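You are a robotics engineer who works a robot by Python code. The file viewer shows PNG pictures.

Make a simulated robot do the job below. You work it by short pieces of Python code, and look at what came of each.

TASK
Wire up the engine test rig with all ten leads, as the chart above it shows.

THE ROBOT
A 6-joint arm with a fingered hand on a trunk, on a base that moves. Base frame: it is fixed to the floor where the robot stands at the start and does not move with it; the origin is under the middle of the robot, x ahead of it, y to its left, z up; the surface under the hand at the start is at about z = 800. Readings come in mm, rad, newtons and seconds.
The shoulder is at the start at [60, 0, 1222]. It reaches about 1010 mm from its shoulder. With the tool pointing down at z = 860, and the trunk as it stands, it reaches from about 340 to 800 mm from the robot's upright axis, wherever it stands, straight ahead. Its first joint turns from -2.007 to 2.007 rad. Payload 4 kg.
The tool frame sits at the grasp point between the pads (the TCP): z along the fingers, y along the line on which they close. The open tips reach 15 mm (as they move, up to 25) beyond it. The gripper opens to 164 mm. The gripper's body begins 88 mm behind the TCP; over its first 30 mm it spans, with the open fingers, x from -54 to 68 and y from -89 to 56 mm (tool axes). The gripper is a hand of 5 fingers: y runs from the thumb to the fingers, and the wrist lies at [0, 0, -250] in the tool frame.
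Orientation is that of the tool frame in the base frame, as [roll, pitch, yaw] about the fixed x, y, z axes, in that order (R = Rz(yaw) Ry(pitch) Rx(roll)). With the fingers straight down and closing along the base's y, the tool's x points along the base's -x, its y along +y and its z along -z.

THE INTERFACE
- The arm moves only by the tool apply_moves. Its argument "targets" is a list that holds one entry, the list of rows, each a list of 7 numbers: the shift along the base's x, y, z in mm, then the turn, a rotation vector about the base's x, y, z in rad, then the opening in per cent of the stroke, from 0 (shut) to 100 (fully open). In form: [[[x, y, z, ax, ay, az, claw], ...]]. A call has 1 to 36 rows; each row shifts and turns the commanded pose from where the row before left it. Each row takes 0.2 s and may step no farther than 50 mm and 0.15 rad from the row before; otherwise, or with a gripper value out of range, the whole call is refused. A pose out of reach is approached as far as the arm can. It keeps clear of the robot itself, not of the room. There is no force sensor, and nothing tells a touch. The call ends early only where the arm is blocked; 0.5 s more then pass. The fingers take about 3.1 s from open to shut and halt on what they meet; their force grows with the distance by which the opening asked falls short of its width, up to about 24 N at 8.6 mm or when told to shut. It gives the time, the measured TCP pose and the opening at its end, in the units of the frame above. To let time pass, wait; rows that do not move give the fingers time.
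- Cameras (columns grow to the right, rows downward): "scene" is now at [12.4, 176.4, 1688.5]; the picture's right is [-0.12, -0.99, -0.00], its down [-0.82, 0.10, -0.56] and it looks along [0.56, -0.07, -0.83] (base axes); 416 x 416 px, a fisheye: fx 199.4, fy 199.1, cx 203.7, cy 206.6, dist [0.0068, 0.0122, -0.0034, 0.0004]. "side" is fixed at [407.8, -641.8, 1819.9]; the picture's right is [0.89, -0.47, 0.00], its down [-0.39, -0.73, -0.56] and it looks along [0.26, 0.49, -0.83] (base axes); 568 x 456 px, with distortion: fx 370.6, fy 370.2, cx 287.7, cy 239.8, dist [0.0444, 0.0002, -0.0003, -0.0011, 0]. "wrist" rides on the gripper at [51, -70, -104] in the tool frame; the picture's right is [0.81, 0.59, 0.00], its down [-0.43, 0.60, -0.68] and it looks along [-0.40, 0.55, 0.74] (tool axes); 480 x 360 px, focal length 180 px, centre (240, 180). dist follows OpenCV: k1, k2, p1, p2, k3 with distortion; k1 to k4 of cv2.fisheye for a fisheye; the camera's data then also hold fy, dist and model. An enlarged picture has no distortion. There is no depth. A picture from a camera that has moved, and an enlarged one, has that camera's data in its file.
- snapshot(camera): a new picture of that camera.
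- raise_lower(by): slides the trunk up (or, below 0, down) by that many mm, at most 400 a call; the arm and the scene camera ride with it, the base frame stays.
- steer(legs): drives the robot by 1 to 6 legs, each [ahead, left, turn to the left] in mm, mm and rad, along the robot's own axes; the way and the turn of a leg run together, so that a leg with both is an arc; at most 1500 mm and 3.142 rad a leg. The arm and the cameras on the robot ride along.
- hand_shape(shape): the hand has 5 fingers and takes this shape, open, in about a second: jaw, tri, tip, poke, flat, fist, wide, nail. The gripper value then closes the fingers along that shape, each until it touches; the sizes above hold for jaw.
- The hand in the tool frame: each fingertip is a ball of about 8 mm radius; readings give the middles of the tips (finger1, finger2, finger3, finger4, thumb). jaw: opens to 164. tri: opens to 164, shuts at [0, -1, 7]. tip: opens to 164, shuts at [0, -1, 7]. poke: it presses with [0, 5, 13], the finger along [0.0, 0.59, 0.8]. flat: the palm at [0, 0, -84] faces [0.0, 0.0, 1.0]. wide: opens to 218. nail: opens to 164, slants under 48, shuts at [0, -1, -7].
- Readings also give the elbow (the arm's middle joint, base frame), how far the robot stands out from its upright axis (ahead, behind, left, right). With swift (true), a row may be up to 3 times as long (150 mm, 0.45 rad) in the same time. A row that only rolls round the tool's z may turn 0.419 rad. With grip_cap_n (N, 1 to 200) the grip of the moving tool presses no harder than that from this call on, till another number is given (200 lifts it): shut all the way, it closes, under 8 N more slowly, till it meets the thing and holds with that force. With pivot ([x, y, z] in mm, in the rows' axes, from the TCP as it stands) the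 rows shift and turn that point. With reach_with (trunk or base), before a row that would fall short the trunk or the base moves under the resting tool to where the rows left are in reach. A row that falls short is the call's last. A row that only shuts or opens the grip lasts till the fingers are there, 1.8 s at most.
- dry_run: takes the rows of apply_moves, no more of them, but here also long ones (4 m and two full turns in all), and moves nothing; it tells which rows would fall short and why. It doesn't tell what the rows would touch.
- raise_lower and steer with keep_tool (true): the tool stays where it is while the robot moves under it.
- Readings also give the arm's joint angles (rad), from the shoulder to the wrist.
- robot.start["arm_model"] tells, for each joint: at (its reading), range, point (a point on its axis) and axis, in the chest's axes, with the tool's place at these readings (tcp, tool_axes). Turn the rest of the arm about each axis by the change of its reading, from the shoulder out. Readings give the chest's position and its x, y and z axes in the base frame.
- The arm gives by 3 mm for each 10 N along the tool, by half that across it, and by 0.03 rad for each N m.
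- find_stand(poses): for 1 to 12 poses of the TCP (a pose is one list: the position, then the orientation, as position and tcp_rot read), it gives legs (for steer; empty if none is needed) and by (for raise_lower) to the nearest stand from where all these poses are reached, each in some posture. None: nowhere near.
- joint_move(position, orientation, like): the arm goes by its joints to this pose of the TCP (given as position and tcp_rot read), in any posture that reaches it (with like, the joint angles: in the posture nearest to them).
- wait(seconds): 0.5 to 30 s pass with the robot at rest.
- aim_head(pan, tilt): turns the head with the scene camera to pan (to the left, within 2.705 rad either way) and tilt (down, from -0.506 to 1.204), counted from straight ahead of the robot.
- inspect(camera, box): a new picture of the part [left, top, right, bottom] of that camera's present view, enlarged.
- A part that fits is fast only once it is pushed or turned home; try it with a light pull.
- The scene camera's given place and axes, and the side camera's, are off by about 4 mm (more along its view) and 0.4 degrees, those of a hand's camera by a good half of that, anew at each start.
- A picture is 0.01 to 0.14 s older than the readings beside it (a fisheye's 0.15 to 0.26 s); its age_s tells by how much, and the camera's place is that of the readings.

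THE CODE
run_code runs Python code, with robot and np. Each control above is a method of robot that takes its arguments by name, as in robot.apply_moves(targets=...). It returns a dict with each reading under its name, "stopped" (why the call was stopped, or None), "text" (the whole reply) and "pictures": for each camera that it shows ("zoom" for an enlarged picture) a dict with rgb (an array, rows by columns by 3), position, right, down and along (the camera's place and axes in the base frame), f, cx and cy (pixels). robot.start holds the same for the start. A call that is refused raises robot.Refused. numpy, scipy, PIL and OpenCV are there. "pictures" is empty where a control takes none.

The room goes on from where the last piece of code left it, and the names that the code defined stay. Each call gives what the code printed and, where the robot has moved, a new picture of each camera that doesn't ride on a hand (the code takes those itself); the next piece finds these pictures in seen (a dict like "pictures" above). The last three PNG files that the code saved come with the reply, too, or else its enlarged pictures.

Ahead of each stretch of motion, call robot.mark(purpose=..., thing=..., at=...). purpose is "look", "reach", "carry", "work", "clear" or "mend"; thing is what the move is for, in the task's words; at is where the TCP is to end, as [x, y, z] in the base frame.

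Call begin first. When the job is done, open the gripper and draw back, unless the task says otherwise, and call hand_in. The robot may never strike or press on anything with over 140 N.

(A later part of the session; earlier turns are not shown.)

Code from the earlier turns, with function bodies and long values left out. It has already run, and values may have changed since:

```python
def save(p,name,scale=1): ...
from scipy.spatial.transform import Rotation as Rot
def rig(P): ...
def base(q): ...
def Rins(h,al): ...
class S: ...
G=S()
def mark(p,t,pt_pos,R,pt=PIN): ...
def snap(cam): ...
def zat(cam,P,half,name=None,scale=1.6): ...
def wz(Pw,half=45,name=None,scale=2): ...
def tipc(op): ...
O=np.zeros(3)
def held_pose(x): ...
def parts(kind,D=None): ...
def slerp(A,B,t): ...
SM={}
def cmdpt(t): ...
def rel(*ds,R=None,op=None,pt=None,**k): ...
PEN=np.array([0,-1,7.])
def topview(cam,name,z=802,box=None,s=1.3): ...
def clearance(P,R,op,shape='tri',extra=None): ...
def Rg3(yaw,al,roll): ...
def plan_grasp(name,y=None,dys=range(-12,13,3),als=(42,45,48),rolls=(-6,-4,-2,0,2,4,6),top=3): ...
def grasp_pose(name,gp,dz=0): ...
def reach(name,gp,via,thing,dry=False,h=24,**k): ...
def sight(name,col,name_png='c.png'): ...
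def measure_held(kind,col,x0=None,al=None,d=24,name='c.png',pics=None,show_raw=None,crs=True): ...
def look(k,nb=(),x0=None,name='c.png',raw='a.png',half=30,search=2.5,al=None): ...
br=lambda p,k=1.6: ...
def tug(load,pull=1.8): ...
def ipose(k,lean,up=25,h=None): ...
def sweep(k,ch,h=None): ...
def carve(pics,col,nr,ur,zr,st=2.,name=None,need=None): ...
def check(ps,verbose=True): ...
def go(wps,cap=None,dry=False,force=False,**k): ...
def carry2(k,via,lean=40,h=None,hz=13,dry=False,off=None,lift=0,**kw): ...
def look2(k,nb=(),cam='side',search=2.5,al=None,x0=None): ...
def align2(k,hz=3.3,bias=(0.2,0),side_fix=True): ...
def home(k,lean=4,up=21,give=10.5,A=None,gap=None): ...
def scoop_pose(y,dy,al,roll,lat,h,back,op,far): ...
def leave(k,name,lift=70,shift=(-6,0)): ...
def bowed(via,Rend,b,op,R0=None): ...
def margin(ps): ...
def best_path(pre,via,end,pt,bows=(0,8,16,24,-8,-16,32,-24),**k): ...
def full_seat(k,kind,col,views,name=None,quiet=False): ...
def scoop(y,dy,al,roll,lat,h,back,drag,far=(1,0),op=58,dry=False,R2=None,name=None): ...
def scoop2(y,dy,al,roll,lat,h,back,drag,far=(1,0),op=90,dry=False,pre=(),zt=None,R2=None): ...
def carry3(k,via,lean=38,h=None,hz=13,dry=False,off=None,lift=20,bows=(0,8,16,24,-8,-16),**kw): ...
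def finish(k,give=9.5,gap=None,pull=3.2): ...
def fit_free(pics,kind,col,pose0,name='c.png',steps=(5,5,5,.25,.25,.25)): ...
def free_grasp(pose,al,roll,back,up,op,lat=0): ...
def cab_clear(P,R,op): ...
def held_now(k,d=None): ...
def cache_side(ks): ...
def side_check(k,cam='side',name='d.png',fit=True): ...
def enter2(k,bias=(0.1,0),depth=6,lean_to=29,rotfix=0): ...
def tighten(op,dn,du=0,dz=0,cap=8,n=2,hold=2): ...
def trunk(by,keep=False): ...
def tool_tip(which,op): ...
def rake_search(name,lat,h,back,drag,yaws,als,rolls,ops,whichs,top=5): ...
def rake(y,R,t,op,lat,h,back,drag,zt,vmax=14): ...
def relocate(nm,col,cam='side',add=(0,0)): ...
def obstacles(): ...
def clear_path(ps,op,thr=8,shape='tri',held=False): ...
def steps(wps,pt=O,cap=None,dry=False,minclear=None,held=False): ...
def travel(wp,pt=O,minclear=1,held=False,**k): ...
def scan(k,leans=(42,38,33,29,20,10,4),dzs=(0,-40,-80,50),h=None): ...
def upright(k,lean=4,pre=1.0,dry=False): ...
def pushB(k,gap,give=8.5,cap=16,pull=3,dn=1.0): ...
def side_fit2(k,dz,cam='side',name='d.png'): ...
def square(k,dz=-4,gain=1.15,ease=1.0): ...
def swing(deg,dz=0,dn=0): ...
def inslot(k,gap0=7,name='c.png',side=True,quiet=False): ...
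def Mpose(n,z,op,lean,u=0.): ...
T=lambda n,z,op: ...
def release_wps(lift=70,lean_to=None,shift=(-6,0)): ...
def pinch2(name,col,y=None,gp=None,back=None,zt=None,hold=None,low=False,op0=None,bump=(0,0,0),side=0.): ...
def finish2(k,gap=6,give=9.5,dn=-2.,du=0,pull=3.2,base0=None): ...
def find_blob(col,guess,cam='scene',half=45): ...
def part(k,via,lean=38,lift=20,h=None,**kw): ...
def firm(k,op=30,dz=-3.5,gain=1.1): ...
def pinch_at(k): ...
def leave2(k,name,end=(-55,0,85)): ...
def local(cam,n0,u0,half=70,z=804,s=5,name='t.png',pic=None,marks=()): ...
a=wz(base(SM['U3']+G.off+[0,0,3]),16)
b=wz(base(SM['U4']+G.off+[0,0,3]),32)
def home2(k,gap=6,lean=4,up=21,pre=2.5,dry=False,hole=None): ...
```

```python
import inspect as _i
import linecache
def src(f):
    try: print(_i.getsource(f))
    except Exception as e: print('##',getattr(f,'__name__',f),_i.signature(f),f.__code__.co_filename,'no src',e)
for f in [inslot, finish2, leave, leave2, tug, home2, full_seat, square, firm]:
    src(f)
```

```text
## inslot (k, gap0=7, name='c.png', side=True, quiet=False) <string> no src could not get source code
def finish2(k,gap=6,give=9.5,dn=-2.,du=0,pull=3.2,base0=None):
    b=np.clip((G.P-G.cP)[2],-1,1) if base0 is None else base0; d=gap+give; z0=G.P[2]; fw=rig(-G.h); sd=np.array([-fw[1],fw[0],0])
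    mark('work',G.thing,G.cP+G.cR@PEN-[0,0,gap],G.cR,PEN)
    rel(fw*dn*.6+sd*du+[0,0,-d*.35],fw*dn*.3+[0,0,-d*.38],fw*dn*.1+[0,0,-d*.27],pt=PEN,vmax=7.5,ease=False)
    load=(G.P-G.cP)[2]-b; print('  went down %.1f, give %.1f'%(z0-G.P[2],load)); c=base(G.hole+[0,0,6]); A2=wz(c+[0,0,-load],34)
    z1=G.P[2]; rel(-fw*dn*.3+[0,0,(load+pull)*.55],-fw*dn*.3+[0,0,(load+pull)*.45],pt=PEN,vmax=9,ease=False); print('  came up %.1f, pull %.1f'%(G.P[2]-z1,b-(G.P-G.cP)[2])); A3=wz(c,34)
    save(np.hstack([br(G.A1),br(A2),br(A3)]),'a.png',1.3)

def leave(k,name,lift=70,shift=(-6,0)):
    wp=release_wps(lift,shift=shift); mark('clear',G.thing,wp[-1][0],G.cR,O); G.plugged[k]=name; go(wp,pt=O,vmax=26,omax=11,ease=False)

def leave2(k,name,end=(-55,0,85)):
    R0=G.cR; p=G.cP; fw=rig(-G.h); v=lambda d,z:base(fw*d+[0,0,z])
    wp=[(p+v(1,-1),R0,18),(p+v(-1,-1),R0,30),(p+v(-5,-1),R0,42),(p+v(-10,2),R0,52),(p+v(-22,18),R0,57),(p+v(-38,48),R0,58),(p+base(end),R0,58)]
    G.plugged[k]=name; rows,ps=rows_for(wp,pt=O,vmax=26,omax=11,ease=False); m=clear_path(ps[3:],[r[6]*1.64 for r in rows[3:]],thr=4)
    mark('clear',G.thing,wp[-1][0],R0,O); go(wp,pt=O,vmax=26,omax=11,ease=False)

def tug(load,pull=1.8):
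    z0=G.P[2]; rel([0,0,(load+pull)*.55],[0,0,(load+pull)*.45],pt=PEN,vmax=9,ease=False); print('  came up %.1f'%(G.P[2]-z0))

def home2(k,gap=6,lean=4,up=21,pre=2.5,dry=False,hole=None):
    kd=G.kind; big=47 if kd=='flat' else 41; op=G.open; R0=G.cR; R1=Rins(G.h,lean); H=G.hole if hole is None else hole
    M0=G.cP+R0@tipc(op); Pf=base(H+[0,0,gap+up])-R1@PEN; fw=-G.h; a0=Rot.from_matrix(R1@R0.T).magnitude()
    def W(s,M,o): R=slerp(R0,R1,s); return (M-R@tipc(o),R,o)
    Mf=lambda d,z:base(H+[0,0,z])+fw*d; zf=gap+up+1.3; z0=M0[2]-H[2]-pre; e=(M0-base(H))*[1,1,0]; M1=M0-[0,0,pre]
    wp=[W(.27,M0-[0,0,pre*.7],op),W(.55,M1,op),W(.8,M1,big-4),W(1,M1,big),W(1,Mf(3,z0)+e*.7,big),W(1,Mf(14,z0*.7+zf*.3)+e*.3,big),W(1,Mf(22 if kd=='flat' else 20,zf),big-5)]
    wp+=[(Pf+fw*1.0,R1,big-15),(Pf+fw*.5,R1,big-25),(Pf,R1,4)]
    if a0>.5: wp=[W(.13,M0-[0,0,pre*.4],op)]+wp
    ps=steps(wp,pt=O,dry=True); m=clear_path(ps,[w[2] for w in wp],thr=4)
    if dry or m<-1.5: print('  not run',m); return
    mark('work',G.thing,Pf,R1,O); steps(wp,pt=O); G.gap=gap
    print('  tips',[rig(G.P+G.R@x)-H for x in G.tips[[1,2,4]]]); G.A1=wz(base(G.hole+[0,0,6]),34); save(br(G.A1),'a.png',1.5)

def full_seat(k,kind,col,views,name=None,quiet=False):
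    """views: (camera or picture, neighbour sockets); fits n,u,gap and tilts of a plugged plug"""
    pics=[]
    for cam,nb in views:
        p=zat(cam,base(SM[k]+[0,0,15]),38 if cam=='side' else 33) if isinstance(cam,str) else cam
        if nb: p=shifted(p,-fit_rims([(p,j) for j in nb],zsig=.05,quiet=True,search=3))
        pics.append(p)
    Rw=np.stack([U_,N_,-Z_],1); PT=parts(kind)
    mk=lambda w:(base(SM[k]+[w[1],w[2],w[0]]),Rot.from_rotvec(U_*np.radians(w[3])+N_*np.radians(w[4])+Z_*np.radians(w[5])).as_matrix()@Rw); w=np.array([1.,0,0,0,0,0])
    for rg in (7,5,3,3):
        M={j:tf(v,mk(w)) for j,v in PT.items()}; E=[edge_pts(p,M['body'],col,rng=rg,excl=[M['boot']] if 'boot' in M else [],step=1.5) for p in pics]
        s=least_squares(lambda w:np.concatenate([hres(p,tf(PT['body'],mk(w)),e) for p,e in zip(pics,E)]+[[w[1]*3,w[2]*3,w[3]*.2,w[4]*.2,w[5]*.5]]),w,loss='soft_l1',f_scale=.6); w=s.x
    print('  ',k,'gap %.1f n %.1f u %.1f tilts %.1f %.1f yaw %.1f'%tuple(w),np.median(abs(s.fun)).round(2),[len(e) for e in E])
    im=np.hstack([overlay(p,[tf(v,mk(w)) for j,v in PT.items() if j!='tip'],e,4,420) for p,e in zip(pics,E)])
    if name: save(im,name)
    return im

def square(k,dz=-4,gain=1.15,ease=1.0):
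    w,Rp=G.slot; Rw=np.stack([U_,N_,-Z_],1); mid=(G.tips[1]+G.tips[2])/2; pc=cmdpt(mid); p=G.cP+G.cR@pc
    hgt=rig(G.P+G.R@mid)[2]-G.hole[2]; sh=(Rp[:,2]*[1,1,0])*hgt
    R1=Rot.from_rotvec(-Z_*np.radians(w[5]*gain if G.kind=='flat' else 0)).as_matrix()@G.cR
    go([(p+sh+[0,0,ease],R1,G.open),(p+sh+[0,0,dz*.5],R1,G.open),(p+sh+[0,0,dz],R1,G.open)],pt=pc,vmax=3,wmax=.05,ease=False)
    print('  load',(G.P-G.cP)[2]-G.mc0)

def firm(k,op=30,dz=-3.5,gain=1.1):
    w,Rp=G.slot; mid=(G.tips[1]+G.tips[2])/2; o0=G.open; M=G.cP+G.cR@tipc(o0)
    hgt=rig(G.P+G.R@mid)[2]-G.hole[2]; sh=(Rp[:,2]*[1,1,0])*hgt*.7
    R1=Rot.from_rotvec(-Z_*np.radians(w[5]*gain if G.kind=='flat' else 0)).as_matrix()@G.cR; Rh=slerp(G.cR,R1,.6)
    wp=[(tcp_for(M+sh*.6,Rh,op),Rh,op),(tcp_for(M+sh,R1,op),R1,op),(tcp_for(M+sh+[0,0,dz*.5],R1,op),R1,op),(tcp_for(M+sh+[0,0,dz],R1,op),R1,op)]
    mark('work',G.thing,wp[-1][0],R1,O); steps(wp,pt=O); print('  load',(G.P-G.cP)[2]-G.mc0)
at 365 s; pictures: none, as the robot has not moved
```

```python
inslot('U1',5,side=False)
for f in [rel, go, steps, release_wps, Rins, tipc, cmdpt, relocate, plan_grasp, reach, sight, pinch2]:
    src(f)
```

```text
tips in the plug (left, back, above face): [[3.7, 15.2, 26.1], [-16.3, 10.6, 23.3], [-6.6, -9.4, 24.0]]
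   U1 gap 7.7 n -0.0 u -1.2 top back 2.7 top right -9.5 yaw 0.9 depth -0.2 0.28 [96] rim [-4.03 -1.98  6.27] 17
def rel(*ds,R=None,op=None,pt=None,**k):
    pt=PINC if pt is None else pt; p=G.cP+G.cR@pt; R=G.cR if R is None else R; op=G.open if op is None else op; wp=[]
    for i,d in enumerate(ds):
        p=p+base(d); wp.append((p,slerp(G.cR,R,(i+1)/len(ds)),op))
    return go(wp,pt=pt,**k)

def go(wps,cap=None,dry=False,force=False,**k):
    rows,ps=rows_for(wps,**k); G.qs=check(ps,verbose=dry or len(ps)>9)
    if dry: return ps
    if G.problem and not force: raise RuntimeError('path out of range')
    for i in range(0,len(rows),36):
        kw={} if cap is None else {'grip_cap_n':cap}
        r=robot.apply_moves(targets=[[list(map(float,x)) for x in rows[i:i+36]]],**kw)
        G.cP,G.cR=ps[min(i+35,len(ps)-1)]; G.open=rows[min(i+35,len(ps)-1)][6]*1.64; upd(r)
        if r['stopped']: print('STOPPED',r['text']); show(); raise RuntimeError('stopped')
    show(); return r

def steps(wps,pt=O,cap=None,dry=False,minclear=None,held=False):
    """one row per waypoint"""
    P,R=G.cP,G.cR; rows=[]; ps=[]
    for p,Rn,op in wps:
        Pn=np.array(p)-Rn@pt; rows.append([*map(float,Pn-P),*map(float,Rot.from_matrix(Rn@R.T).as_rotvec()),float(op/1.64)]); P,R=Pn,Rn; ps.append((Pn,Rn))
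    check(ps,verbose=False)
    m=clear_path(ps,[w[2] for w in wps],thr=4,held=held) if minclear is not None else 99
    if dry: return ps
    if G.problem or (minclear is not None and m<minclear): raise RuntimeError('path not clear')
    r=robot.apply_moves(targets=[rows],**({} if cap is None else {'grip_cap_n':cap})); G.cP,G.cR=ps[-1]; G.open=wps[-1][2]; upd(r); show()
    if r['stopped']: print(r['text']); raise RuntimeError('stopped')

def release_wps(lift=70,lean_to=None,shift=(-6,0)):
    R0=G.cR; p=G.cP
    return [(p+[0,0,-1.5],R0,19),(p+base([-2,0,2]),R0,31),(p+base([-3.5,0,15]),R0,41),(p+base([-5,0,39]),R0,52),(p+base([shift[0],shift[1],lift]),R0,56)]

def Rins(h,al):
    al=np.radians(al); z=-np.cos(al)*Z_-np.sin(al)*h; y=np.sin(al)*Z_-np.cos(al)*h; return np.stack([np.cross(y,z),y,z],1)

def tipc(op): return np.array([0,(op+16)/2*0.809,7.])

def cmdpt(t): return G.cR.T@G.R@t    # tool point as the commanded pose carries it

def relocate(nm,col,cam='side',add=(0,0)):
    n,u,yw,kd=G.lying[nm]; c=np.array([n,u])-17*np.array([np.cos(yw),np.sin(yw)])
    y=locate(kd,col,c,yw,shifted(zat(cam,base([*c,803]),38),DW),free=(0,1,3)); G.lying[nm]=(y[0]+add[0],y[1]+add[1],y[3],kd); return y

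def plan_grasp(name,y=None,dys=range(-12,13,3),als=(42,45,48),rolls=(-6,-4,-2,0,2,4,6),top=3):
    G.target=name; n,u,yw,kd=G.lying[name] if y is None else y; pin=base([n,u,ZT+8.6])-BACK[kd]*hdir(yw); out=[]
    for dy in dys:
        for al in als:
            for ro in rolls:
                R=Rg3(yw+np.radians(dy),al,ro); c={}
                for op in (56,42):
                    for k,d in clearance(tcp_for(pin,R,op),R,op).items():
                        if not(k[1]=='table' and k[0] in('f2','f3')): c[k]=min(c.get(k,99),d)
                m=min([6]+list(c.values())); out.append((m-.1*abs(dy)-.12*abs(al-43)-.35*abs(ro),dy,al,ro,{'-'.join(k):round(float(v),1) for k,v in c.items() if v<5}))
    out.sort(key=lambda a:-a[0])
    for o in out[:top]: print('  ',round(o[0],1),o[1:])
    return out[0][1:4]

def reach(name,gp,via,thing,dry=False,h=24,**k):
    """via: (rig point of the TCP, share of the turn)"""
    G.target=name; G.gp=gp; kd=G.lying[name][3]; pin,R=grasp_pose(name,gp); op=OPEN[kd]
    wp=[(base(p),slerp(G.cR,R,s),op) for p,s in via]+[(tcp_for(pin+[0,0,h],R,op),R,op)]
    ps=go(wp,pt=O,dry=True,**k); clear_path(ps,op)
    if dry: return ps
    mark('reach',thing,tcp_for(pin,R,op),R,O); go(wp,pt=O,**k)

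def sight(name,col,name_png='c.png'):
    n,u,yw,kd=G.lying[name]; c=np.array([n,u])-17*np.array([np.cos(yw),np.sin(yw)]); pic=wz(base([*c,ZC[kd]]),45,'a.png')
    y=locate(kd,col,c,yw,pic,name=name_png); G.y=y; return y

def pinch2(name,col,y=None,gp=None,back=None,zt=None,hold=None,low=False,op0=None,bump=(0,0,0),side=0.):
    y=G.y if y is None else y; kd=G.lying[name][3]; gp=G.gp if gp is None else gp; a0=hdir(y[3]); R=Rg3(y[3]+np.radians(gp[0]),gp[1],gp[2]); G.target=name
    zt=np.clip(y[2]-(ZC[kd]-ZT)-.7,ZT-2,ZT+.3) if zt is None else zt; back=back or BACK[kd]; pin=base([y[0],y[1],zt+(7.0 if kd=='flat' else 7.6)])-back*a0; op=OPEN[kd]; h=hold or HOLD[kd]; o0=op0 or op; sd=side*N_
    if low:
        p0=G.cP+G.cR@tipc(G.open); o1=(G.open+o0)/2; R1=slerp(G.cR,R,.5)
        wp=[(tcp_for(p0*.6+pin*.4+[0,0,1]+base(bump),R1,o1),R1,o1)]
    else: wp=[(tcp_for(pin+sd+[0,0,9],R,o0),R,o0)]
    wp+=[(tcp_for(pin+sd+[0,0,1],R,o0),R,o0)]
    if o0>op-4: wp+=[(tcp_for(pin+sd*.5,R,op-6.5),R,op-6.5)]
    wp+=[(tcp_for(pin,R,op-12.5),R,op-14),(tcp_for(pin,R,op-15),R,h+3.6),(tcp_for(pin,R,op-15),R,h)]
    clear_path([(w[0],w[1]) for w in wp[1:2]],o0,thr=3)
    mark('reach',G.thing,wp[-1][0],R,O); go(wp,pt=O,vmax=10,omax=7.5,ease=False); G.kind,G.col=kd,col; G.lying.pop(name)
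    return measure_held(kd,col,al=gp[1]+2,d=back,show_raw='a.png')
at 365 s; pictures: b.png, c.png
```

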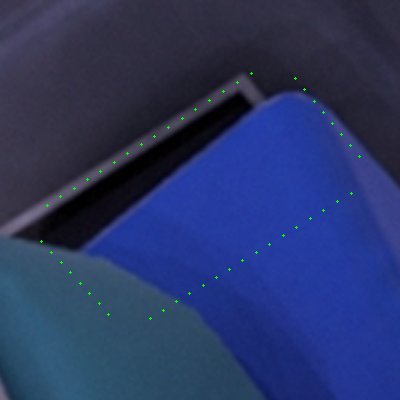

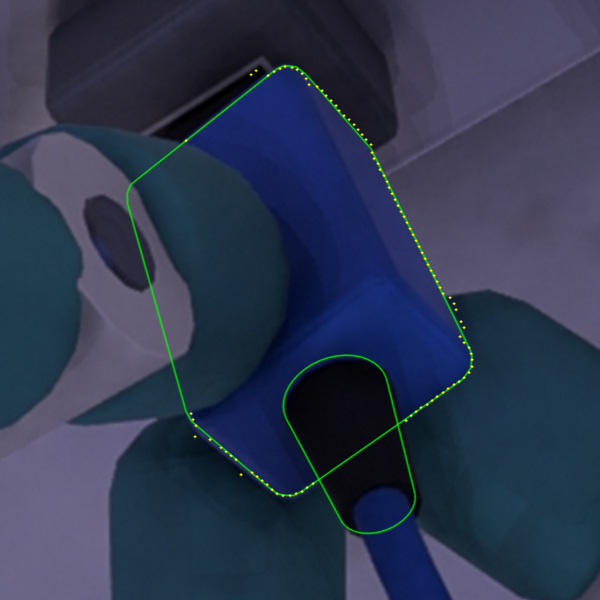

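```python
A=wz(base(G.hole+[0,0,12]),45); B=zat('side',base(SM['U1']+[0,0,20]),60); C=zat('scene',base(SM['U1']+[0,0,20]),60)
save(br(A),'a.png',1.5); save(np.hstack([br(B),br(C)[:br(B).shape[0]]]) if br(B).shape[0]==br(C).shape[0] else br(B),'b.png',1.3)
w=snap('wrist'); save(br(w),'c.png',2)
print(SM['U1'],G.hole,G.h,G.open,(G.P-G.cP))
```

```text
[ 794.6  -220.45  847.3 ] [ 790.9  -224.45  854.5 ] [-0.99  0.15 -0.  ] 4 [2.51 0.39 1.35]
at 365 s; pictures: a.png, b.png, c.png
```

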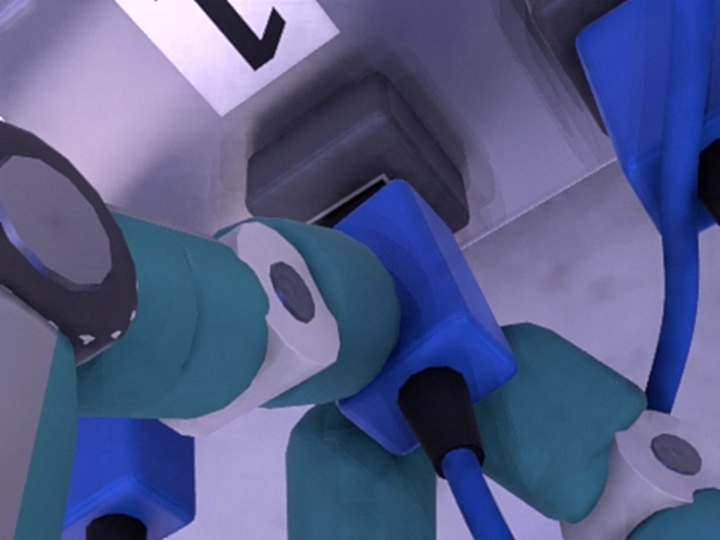

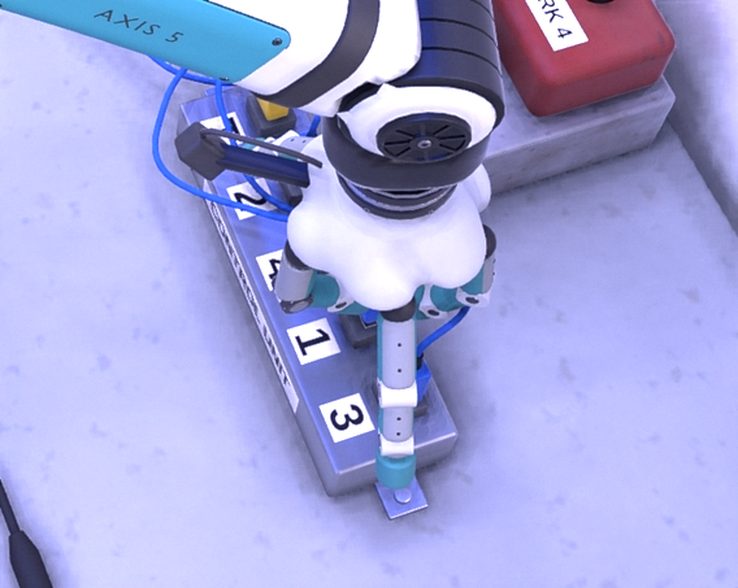

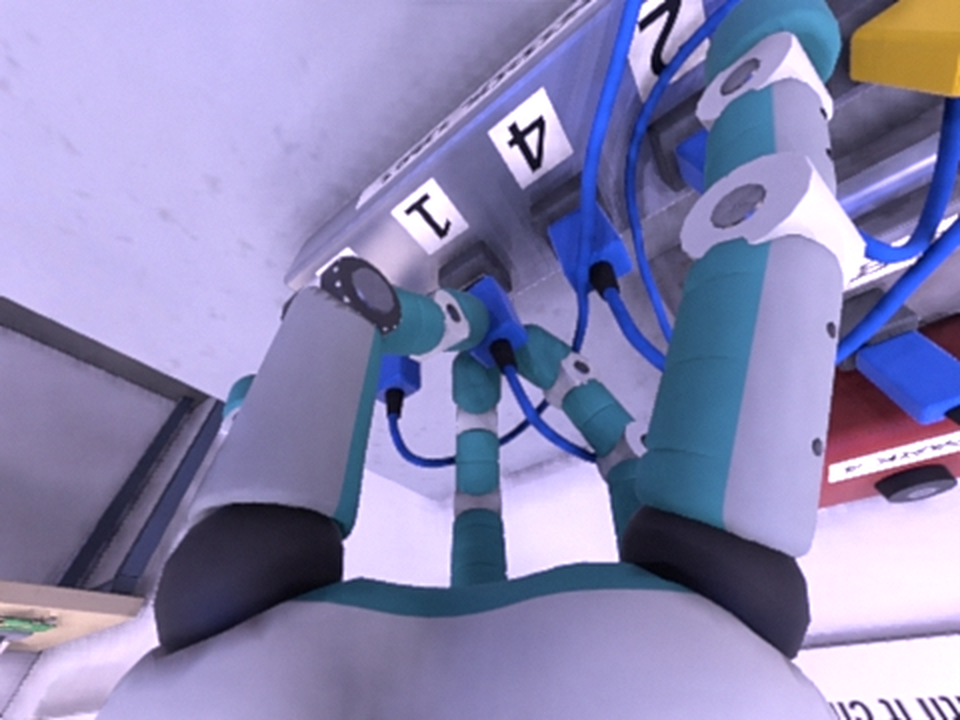

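```python
mark('work',G.thing,G.cP+base([-1.5,-5,-2.5]),G.cR,O)
rel([-.9,-2.8,0],[-.7,-2.6,-1],[0,0,-1.5],pt=PEN,vmax=4,ease=False)
inslot('U1',6,side=False); print(G.P-G.cP)
```

```text
t 366.2 stopped None | tcp rig [ 792.87 -227.88  888.2 ] meas-cmd [3.06 1.97 3.15] rot [ 6.  -2.8  2.9] w 28.3 q [ 0.48  0.55  1.59  0.04  0.94 -0.34]
   tips [[91.2, -29.1, 5.2], [9.3, 14.5, 2.9], [-9.9, 8.8, 1.9], [-91.3, -30.0, 4.1], [-0.6, -8.8, 0.6]]
  tips in the plug (left, back, above face): [[2.1, 13.2, 25.0], [-16.9, 6.8, 24.0], [-7.0, -10.5, 23.8]]
   U1 gap 6.4 n 0.0 u 0.2 top back 2.9 top right -3.6 yaw 2.1 depth -0.7 0.26 [97] rim [-4.82 -4.77  5.41] 20
[3.33 1.48 3.15]
at 366 s; pictures: scene, side, b.png, c.png
```

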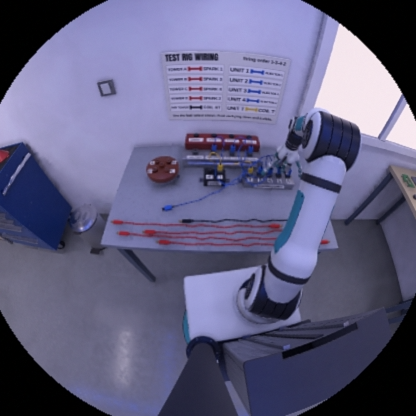

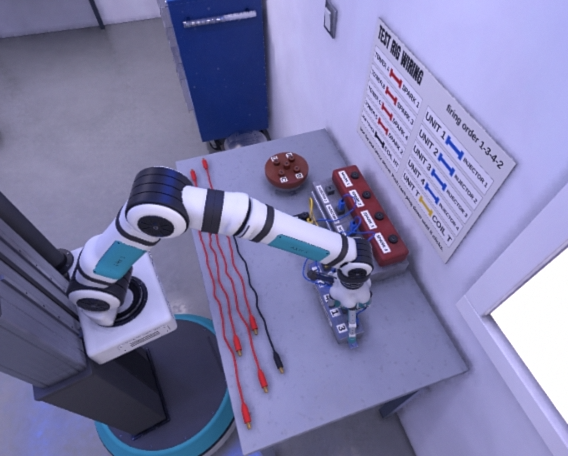

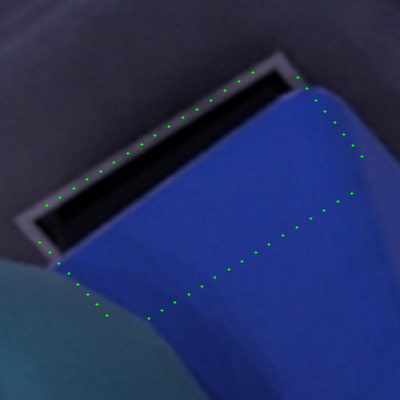

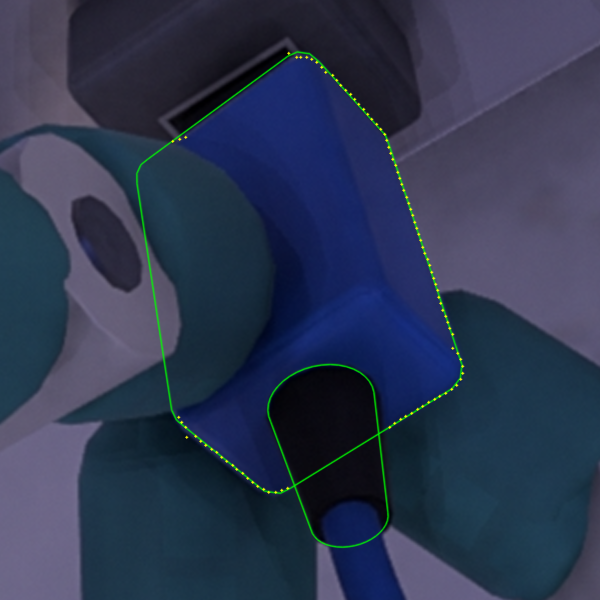

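```python
finish2('U1',gap=6,give=7.5,dn=-2.5,du=-1.8,base0=0.7)
inslot('U1',1,side=False)
```

```text
t 366.9 stopped None | tcp rig [ 788.78 -230.84  877.2 ] meas-cmd [1.47 0.81 5.65] rot [ 5.  -3.8  0.9] w 29.0 q [ 0.48  0.56  1.6   0.04  0.91 -0.35]
   tips [[91.2, -29.1, 5.2], [6.0, 17.9, 2.7], [-9.7, 7.3, -0.5], [-90.8, -29.4, 5.1], [0.1, -7.1, -2.6]]
  went down 11.0, give 4.9
t 367.3 stopped None | tcp rig [ 790.17 -231.34  879.  ] meas-cmd [ 1.36  0.31 -0.7 ] rot [4.  5.2 0.9] w 27.8 q [ 0.48  0.56  1.59  0.03  0.93 -0.35]
   tips [[91.2, -29.1, 5.2], [7.1, 17.0, 2.5], [-9.7, 7.3, -0.5], [-90.8, -29.4, 5.1], [0.3, -6.6, -1.1]]
  came up 1.8, pull 1.4
  no rim
  tips in the plug (left, back, above face): [[-1.0, 14.3, 22.1], [-17.3, 3.7, 24.3], [-6.8, -9.7, 24.0]]
   U1 gap 1.4 n 1.6 u 0.1 top back 0.3 top right -0.1 yaw 2.4 depth -0.4 0.24 [122] rim [-4.74 -3.88  7.55] 0
at 367 s; pictures: scene, side, a.png, b.png, c.png
```

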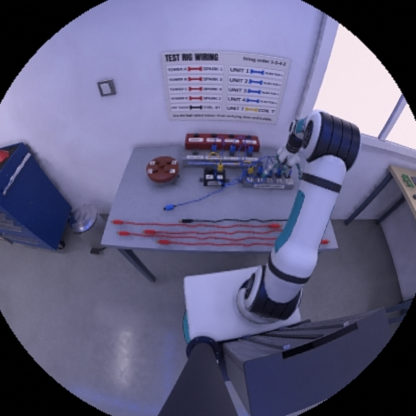

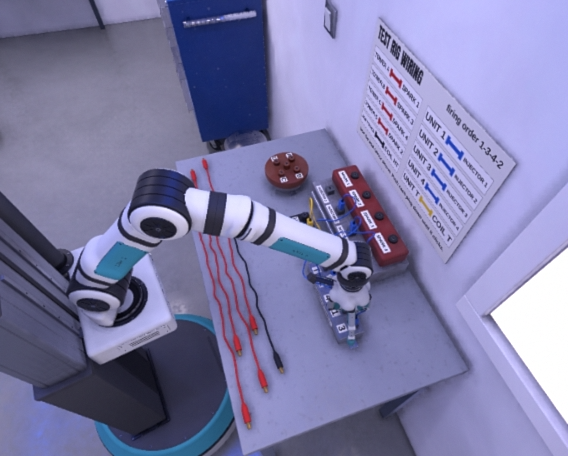

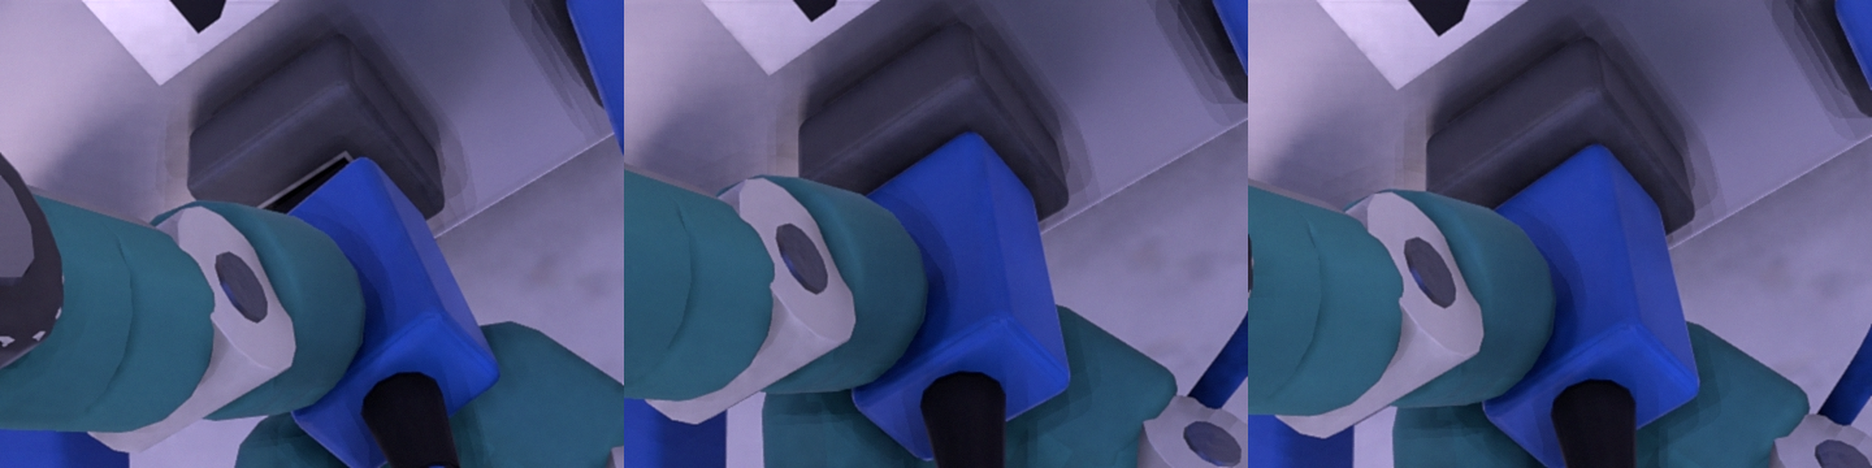

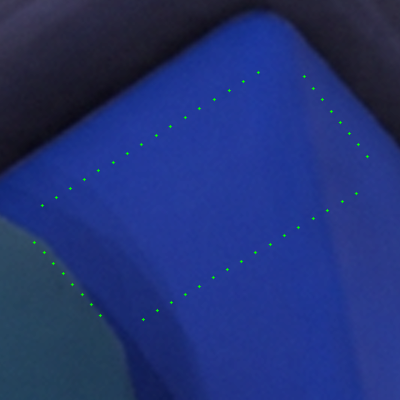

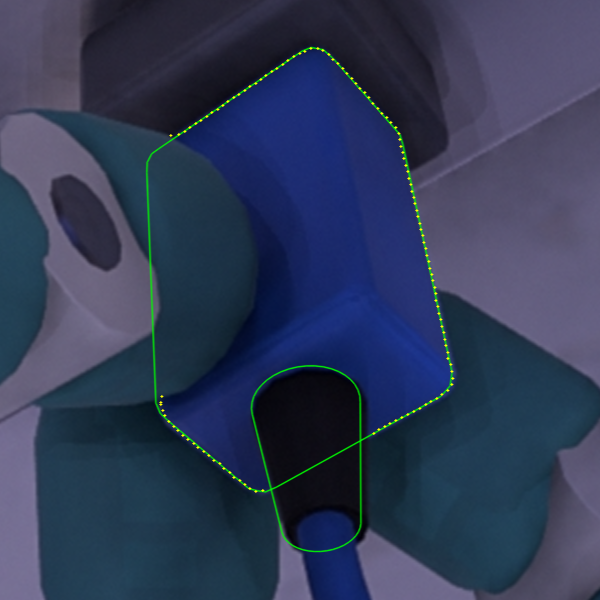

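```python
leave('U1','b4R',shift=(-15,0))
try: full_seat('U1','flat','blue',[('side',None),('wrist',None)],'a.png')
except Exception as e: print(e)
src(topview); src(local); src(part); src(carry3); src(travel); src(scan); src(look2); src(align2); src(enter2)
```

```text
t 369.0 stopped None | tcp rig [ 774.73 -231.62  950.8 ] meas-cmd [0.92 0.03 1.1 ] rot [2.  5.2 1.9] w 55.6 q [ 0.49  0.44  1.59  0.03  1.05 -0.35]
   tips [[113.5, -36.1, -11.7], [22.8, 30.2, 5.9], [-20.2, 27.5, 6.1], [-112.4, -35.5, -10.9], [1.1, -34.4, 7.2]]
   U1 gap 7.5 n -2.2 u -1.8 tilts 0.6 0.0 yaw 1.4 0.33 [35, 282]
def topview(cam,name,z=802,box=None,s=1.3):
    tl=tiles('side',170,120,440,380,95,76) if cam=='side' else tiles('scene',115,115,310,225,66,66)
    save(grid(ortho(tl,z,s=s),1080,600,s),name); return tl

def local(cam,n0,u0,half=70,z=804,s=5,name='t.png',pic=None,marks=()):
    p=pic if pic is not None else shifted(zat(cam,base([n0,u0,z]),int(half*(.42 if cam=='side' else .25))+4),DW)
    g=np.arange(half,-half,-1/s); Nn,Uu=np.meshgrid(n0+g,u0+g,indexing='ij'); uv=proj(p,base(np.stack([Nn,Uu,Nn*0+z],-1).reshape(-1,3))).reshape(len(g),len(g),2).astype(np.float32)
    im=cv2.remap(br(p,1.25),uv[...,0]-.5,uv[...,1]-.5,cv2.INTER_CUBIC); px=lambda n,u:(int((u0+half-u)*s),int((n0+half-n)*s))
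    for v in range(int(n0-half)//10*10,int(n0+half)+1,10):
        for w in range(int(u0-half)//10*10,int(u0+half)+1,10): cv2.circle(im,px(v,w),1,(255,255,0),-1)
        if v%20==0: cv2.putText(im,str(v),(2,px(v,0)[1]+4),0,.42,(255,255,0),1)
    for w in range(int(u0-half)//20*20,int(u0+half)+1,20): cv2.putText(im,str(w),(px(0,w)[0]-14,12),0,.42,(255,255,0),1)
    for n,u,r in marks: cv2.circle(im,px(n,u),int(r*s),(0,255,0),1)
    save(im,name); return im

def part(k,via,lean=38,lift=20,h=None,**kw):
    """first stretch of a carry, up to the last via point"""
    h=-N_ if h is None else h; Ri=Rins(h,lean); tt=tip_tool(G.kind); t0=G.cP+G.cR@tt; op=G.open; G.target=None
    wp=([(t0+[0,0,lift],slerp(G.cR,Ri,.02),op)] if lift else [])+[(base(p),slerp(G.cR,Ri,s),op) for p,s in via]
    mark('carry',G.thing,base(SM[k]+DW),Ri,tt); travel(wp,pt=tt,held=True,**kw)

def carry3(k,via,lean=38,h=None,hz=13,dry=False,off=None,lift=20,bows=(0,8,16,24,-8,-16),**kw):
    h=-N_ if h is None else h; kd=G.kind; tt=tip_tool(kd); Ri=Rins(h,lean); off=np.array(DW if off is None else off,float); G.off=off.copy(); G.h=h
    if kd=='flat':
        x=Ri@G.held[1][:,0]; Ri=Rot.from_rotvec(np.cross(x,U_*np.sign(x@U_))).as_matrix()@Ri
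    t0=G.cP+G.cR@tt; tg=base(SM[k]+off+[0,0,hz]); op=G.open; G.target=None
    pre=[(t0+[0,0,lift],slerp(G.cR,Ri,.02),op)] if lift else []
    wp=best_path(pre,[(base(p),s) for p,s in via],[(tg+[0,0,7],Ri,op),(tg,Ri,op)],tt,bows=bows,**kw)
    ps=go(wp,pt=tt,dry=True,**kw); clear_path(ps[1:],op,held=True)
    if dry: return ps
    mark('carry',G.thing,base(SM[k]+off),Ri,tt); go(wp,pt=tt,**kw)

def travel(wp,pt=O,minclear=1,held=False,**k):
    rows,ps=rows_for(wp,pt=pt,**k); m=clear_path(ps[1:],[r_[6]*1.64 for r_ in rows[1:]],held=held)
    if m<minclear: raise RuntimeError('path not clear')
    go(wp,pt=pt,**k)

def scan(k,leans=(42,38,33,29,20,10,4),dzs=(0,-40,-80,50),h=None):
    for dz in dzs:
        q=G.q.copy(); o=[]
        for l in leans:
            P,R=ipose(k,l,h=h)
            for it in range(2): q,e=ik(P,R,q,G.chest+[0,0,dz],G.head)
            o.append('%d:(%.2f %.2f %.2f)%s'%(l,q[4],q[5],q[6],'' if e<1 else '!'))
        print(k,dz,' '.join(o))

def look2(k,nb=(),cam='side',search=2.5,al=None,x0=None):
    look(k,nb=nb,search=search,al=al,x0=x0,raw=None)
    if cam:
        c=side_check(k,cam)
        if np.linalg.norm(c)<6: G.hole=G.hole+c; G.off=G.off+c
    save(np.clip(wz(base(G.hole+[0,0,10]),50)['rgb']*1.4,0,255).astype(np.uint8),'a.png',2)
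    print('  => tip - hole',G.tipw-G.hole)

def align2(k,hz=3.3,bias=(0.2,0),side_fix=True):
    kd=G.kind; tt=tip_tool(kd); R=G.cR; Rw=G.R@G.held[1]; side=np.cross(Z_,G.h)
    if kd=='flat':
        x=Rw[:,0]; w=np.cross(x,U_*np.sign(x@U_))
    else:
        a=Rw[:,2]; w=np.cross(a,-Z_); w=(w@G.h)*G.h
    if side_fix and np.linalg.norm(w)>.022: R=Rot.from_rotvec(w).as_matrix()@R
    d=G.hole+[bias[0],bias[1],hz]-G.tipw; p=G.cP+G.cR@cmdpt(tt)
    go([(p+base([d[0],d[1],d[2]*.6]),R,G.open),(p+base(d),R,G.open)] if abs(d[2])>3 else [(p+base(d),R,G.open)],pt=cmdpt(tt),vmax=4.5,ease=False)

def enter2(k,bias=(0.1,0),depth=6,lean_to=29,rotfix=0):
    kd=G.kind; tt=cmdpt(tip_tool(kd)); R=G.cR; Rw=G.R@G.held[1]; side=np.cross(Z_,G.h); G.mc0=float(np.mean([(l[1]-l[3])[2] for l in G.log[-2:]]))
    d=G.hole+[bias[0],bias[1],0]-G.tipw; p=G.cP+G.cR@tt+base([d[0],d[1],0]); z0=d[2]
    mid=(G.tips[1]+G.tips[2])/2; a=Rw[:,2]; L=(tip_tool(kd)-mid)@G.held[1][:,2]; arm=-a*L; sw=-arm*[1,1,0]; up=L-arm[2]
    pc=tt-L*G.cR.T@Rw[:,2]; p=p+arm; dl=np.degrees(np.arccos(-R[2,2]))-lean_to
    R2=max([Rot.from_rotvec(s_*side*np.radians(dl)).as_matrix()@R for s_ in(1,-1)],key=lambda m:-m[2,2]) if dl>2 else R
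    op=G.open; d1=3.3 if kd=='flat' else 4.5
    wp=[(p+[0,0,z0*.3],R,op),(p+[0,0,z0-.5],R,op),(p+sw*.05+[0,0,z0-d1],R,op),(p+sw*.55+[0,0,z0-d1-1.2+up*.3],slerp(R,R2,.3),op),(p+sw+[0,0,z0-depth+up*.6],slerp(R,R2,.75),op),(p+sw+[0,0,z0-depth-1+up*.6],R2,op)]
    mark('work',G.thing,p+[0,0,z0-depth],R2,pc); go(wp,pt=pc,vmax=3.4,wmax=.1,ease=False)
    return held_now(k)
at 369 s; pictures: scene, side, a.png
```

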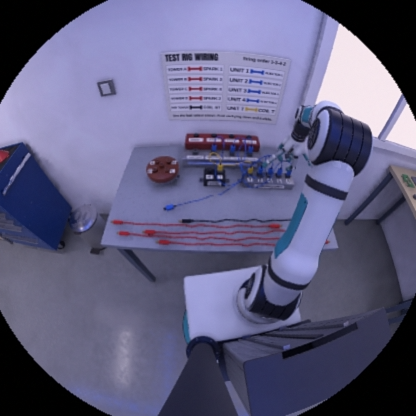

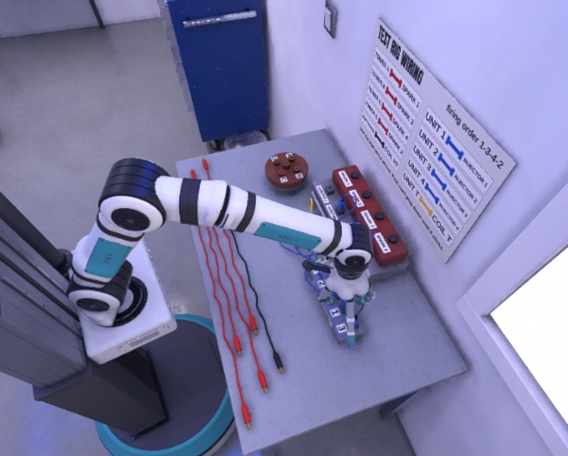

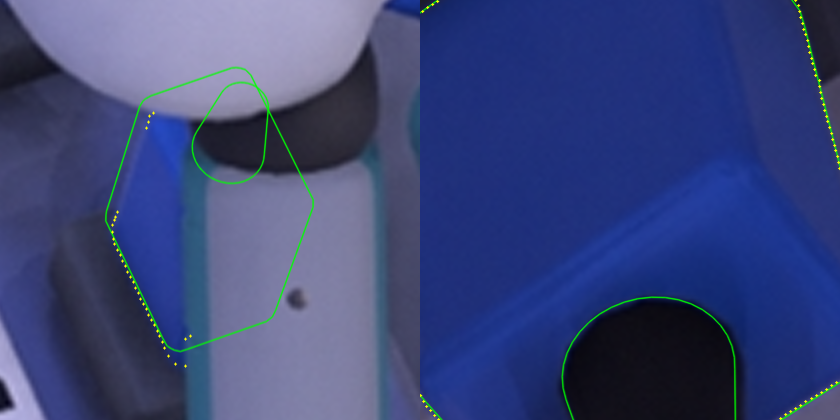

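```python
save(br(wz(base(G.hole+[0,0,4]),40)),'a.png',1.4)
topview('scene','b.png')
im=local('scene',610,300,90,s=4,name='t.png')
```

```text
at 369 s; pictures: a.png, b.png, t.png
```

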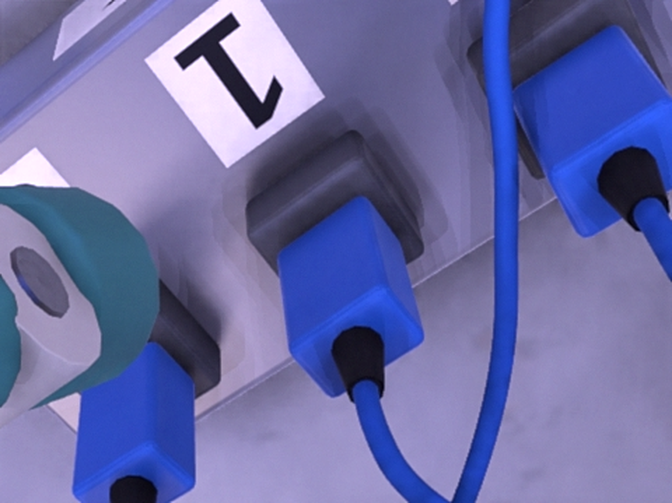

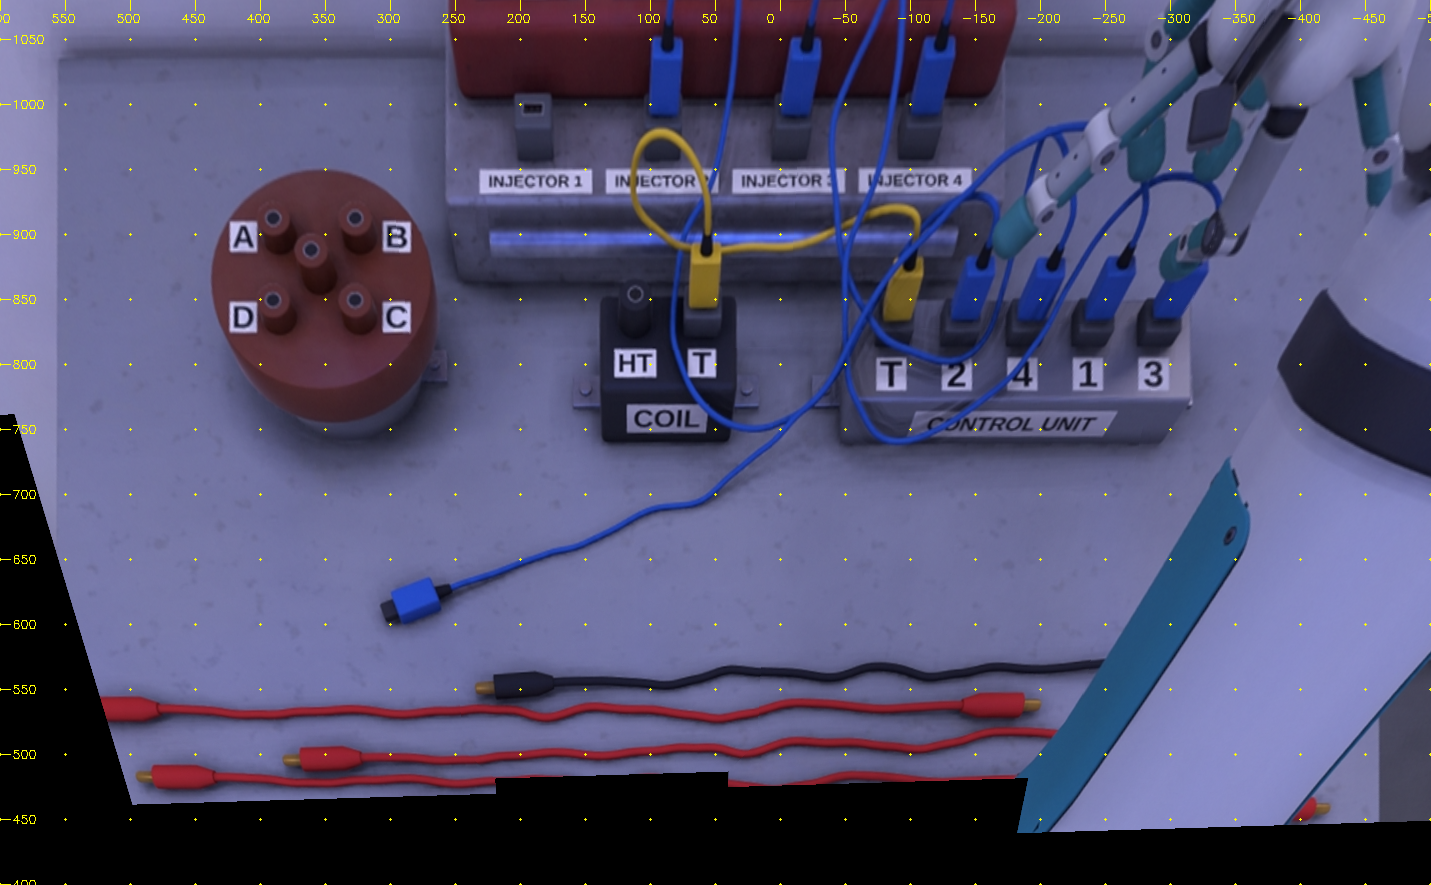

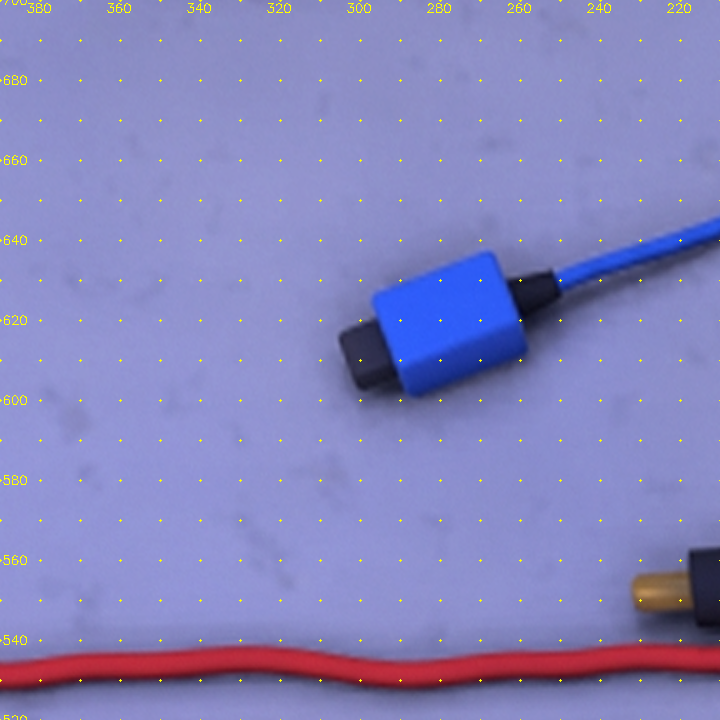

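```python
G.lying['b4L']=(612,292,np.radians(110),'flat')
y=relocate('b4L','blue',cam='scene'); print(y)
gp=plan_grasp('b4L')
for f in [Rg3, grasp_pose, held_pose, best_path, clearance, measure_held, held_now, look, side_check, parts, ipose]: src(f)
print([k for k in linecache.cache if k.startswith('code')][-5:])
```

```text
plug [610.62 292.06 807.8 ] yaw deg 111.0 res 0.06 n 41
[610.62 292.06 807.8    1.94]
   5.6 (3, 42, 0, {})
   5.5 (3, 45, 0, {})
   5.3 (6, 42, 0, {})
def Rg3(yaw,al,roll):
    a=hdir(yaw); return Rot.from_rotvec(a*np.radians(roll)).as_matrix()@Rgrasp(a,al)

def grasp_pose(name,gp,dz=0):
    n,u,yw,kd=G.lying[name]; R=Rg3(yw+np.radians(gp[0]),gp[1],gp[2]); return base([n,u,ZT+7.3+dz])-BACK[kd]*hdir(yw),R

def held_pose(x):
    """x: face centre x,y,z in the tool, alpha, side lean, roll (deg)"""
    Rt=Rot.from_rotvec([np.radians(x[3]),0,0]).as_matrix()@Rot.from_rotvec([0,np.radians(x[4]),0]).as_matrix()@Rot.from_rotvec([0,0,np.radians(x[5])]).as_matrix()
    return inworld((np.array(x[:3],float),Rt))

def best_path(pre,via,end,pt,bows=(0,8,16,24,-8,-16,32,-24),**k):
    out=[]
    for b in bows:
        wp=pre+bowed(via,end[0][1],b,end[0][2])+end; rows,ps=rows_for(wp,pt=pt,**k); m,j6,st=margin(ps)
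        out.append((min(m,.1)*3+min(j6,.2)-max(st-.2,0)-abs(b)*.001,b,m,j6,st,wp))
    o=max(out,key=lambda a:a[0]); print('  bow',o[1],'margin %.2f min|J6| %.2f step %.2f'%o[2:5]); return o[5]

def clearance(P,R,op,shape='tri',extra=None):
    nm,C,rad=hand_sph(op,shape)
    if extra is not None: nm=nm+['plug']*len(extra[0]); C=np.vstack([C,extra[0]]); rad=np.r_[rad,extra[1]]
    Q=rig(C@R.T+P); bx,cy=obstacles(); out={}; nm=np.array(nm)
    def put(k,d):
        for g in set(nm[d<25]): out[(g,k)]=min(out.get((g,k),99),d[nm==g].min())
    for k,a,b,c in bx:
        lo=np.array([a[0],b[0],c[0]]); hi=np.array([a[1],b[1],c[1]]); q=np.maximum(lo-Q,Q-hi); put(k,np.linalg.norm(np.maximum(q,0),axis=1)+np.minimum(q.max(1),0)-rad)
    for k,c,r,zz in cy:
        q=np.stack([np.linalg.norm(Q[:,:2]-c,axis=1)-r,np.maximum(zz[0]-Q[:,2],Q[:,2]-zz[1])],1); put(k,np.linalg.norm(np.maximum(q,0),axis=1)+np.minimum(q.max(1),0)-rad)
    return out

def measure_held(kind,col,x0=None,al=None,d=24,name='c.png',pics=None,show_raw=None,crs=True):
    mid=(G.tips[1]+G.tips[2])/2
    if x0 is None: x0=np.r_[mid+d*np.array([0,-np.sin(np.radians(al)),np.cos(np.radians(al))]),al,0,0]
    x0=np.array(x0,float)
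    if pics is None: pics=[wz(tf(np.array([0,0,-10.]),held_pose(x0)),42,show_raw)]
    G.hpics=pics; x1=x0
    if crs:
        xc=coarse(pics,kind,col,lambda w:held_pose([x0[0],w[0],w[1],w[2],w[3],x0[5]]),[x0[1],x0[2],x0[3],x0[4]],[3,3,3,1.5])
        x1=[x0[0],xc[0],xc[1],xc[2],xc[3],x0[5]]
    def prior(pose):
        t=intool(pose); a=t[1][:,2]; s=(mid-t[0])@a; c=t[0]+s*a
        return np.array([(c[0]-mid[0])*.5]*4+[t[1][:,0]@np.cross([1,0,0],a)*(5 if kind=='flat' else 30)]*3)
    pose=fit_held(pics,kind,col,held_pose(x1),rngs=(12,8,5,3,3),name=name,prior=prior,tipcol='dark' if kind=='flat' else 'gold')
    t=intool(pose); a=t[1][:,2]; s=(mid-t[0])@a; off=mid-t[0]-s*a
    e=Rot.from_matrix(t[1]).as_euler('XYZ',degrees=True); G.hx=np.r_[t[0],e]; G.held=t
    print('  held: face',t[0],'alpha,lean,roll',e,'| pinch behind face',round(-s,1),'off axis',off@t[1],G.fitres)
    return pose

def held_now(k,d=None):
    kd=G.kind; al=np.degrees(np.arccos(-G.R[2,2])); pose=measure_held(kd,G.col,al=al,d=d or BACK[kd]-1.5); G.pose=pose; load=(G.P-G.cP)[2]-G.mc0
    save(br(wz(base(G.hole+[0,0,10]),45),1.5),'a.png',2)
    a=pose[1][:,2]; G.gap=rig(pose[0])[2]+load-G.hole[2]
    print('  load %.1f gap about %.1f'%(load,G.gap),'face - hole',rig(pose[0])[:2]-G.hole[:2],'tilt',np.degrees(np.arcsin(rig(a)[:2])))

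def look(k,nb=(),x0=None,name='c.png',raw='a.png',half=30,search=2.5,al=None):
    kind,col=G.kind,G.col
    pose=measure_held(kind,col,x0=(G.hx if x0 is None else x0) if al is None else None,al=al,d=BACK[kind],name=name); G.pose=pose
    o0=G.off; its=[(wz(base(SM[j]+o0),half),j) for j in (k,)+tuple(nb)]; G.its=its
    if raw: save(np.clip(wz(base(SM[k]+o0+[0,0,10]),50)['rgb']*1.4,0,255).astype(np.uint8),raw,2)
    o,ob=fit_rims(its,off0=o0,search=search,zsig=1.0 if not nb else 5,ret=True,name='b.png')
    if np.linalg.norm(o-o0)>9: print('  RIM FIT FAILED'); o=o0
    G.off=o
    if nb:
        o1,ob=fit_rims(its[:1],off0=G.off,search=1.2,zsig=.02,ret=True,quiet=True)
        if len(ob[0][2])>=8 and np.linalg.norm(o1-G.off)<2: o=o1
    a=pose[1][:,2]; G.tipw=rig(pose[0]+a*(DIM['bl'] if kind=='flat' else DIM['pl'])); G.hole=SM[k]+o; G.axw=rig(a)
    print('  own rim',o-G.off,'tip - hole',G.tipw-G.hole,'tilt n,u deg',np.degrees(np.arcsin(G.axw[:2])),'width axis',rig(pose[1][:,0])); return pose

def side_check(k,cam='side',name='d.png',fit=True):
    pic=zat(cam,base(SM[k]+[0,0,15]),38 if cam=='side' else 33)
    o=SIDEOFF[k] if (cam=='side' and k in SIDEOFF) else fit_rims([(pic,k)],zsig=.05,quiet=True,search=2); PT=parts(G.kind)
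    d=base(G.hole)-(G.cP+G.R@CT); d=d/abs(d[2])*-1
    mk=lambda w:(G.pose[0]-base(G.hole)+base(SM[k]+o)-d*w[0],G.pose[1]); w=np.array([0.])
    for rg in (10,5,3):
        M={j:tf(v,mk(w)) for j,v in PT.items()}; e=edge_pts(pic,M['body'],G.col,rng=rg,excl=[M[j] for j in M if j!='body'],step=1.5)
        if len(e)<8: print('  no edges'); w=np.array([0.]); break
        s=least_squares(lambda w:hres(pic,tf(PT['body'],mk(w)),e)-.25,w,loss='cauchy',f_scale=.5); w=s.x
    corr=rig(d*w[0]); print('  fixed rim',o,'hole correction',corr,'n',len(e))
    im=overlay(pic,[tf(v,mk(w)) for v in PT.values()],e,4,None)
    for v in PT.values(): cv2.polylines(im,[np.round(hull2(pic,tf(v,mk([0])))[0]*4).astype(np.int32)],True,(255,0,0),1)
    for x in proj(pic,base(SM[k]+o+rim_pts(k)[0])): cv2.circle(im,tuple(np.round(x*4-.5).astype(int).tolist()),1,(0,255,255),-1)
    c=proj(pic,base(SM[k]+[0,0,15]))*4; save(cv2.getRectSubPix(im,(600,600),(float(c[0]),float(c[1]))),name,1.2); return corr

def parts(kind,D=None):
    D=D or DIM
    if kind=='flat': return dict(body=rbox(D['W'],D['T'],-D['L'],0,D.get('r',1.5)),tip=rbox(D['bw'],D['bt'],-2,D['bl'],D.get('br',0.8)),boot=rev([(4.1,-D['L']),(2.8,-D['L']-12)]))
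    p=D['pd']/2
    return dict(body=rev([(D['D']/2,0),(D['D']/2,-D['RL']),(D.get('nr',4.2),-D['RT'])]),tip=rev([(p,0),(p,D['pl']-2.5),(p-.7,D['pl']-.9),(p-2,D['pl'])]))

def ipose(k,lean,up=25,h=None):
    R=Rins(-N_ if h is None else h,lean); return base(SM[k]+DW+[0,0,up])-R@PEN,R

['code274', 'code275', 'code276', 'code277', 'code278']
at 369 s; pictures: c.png
```

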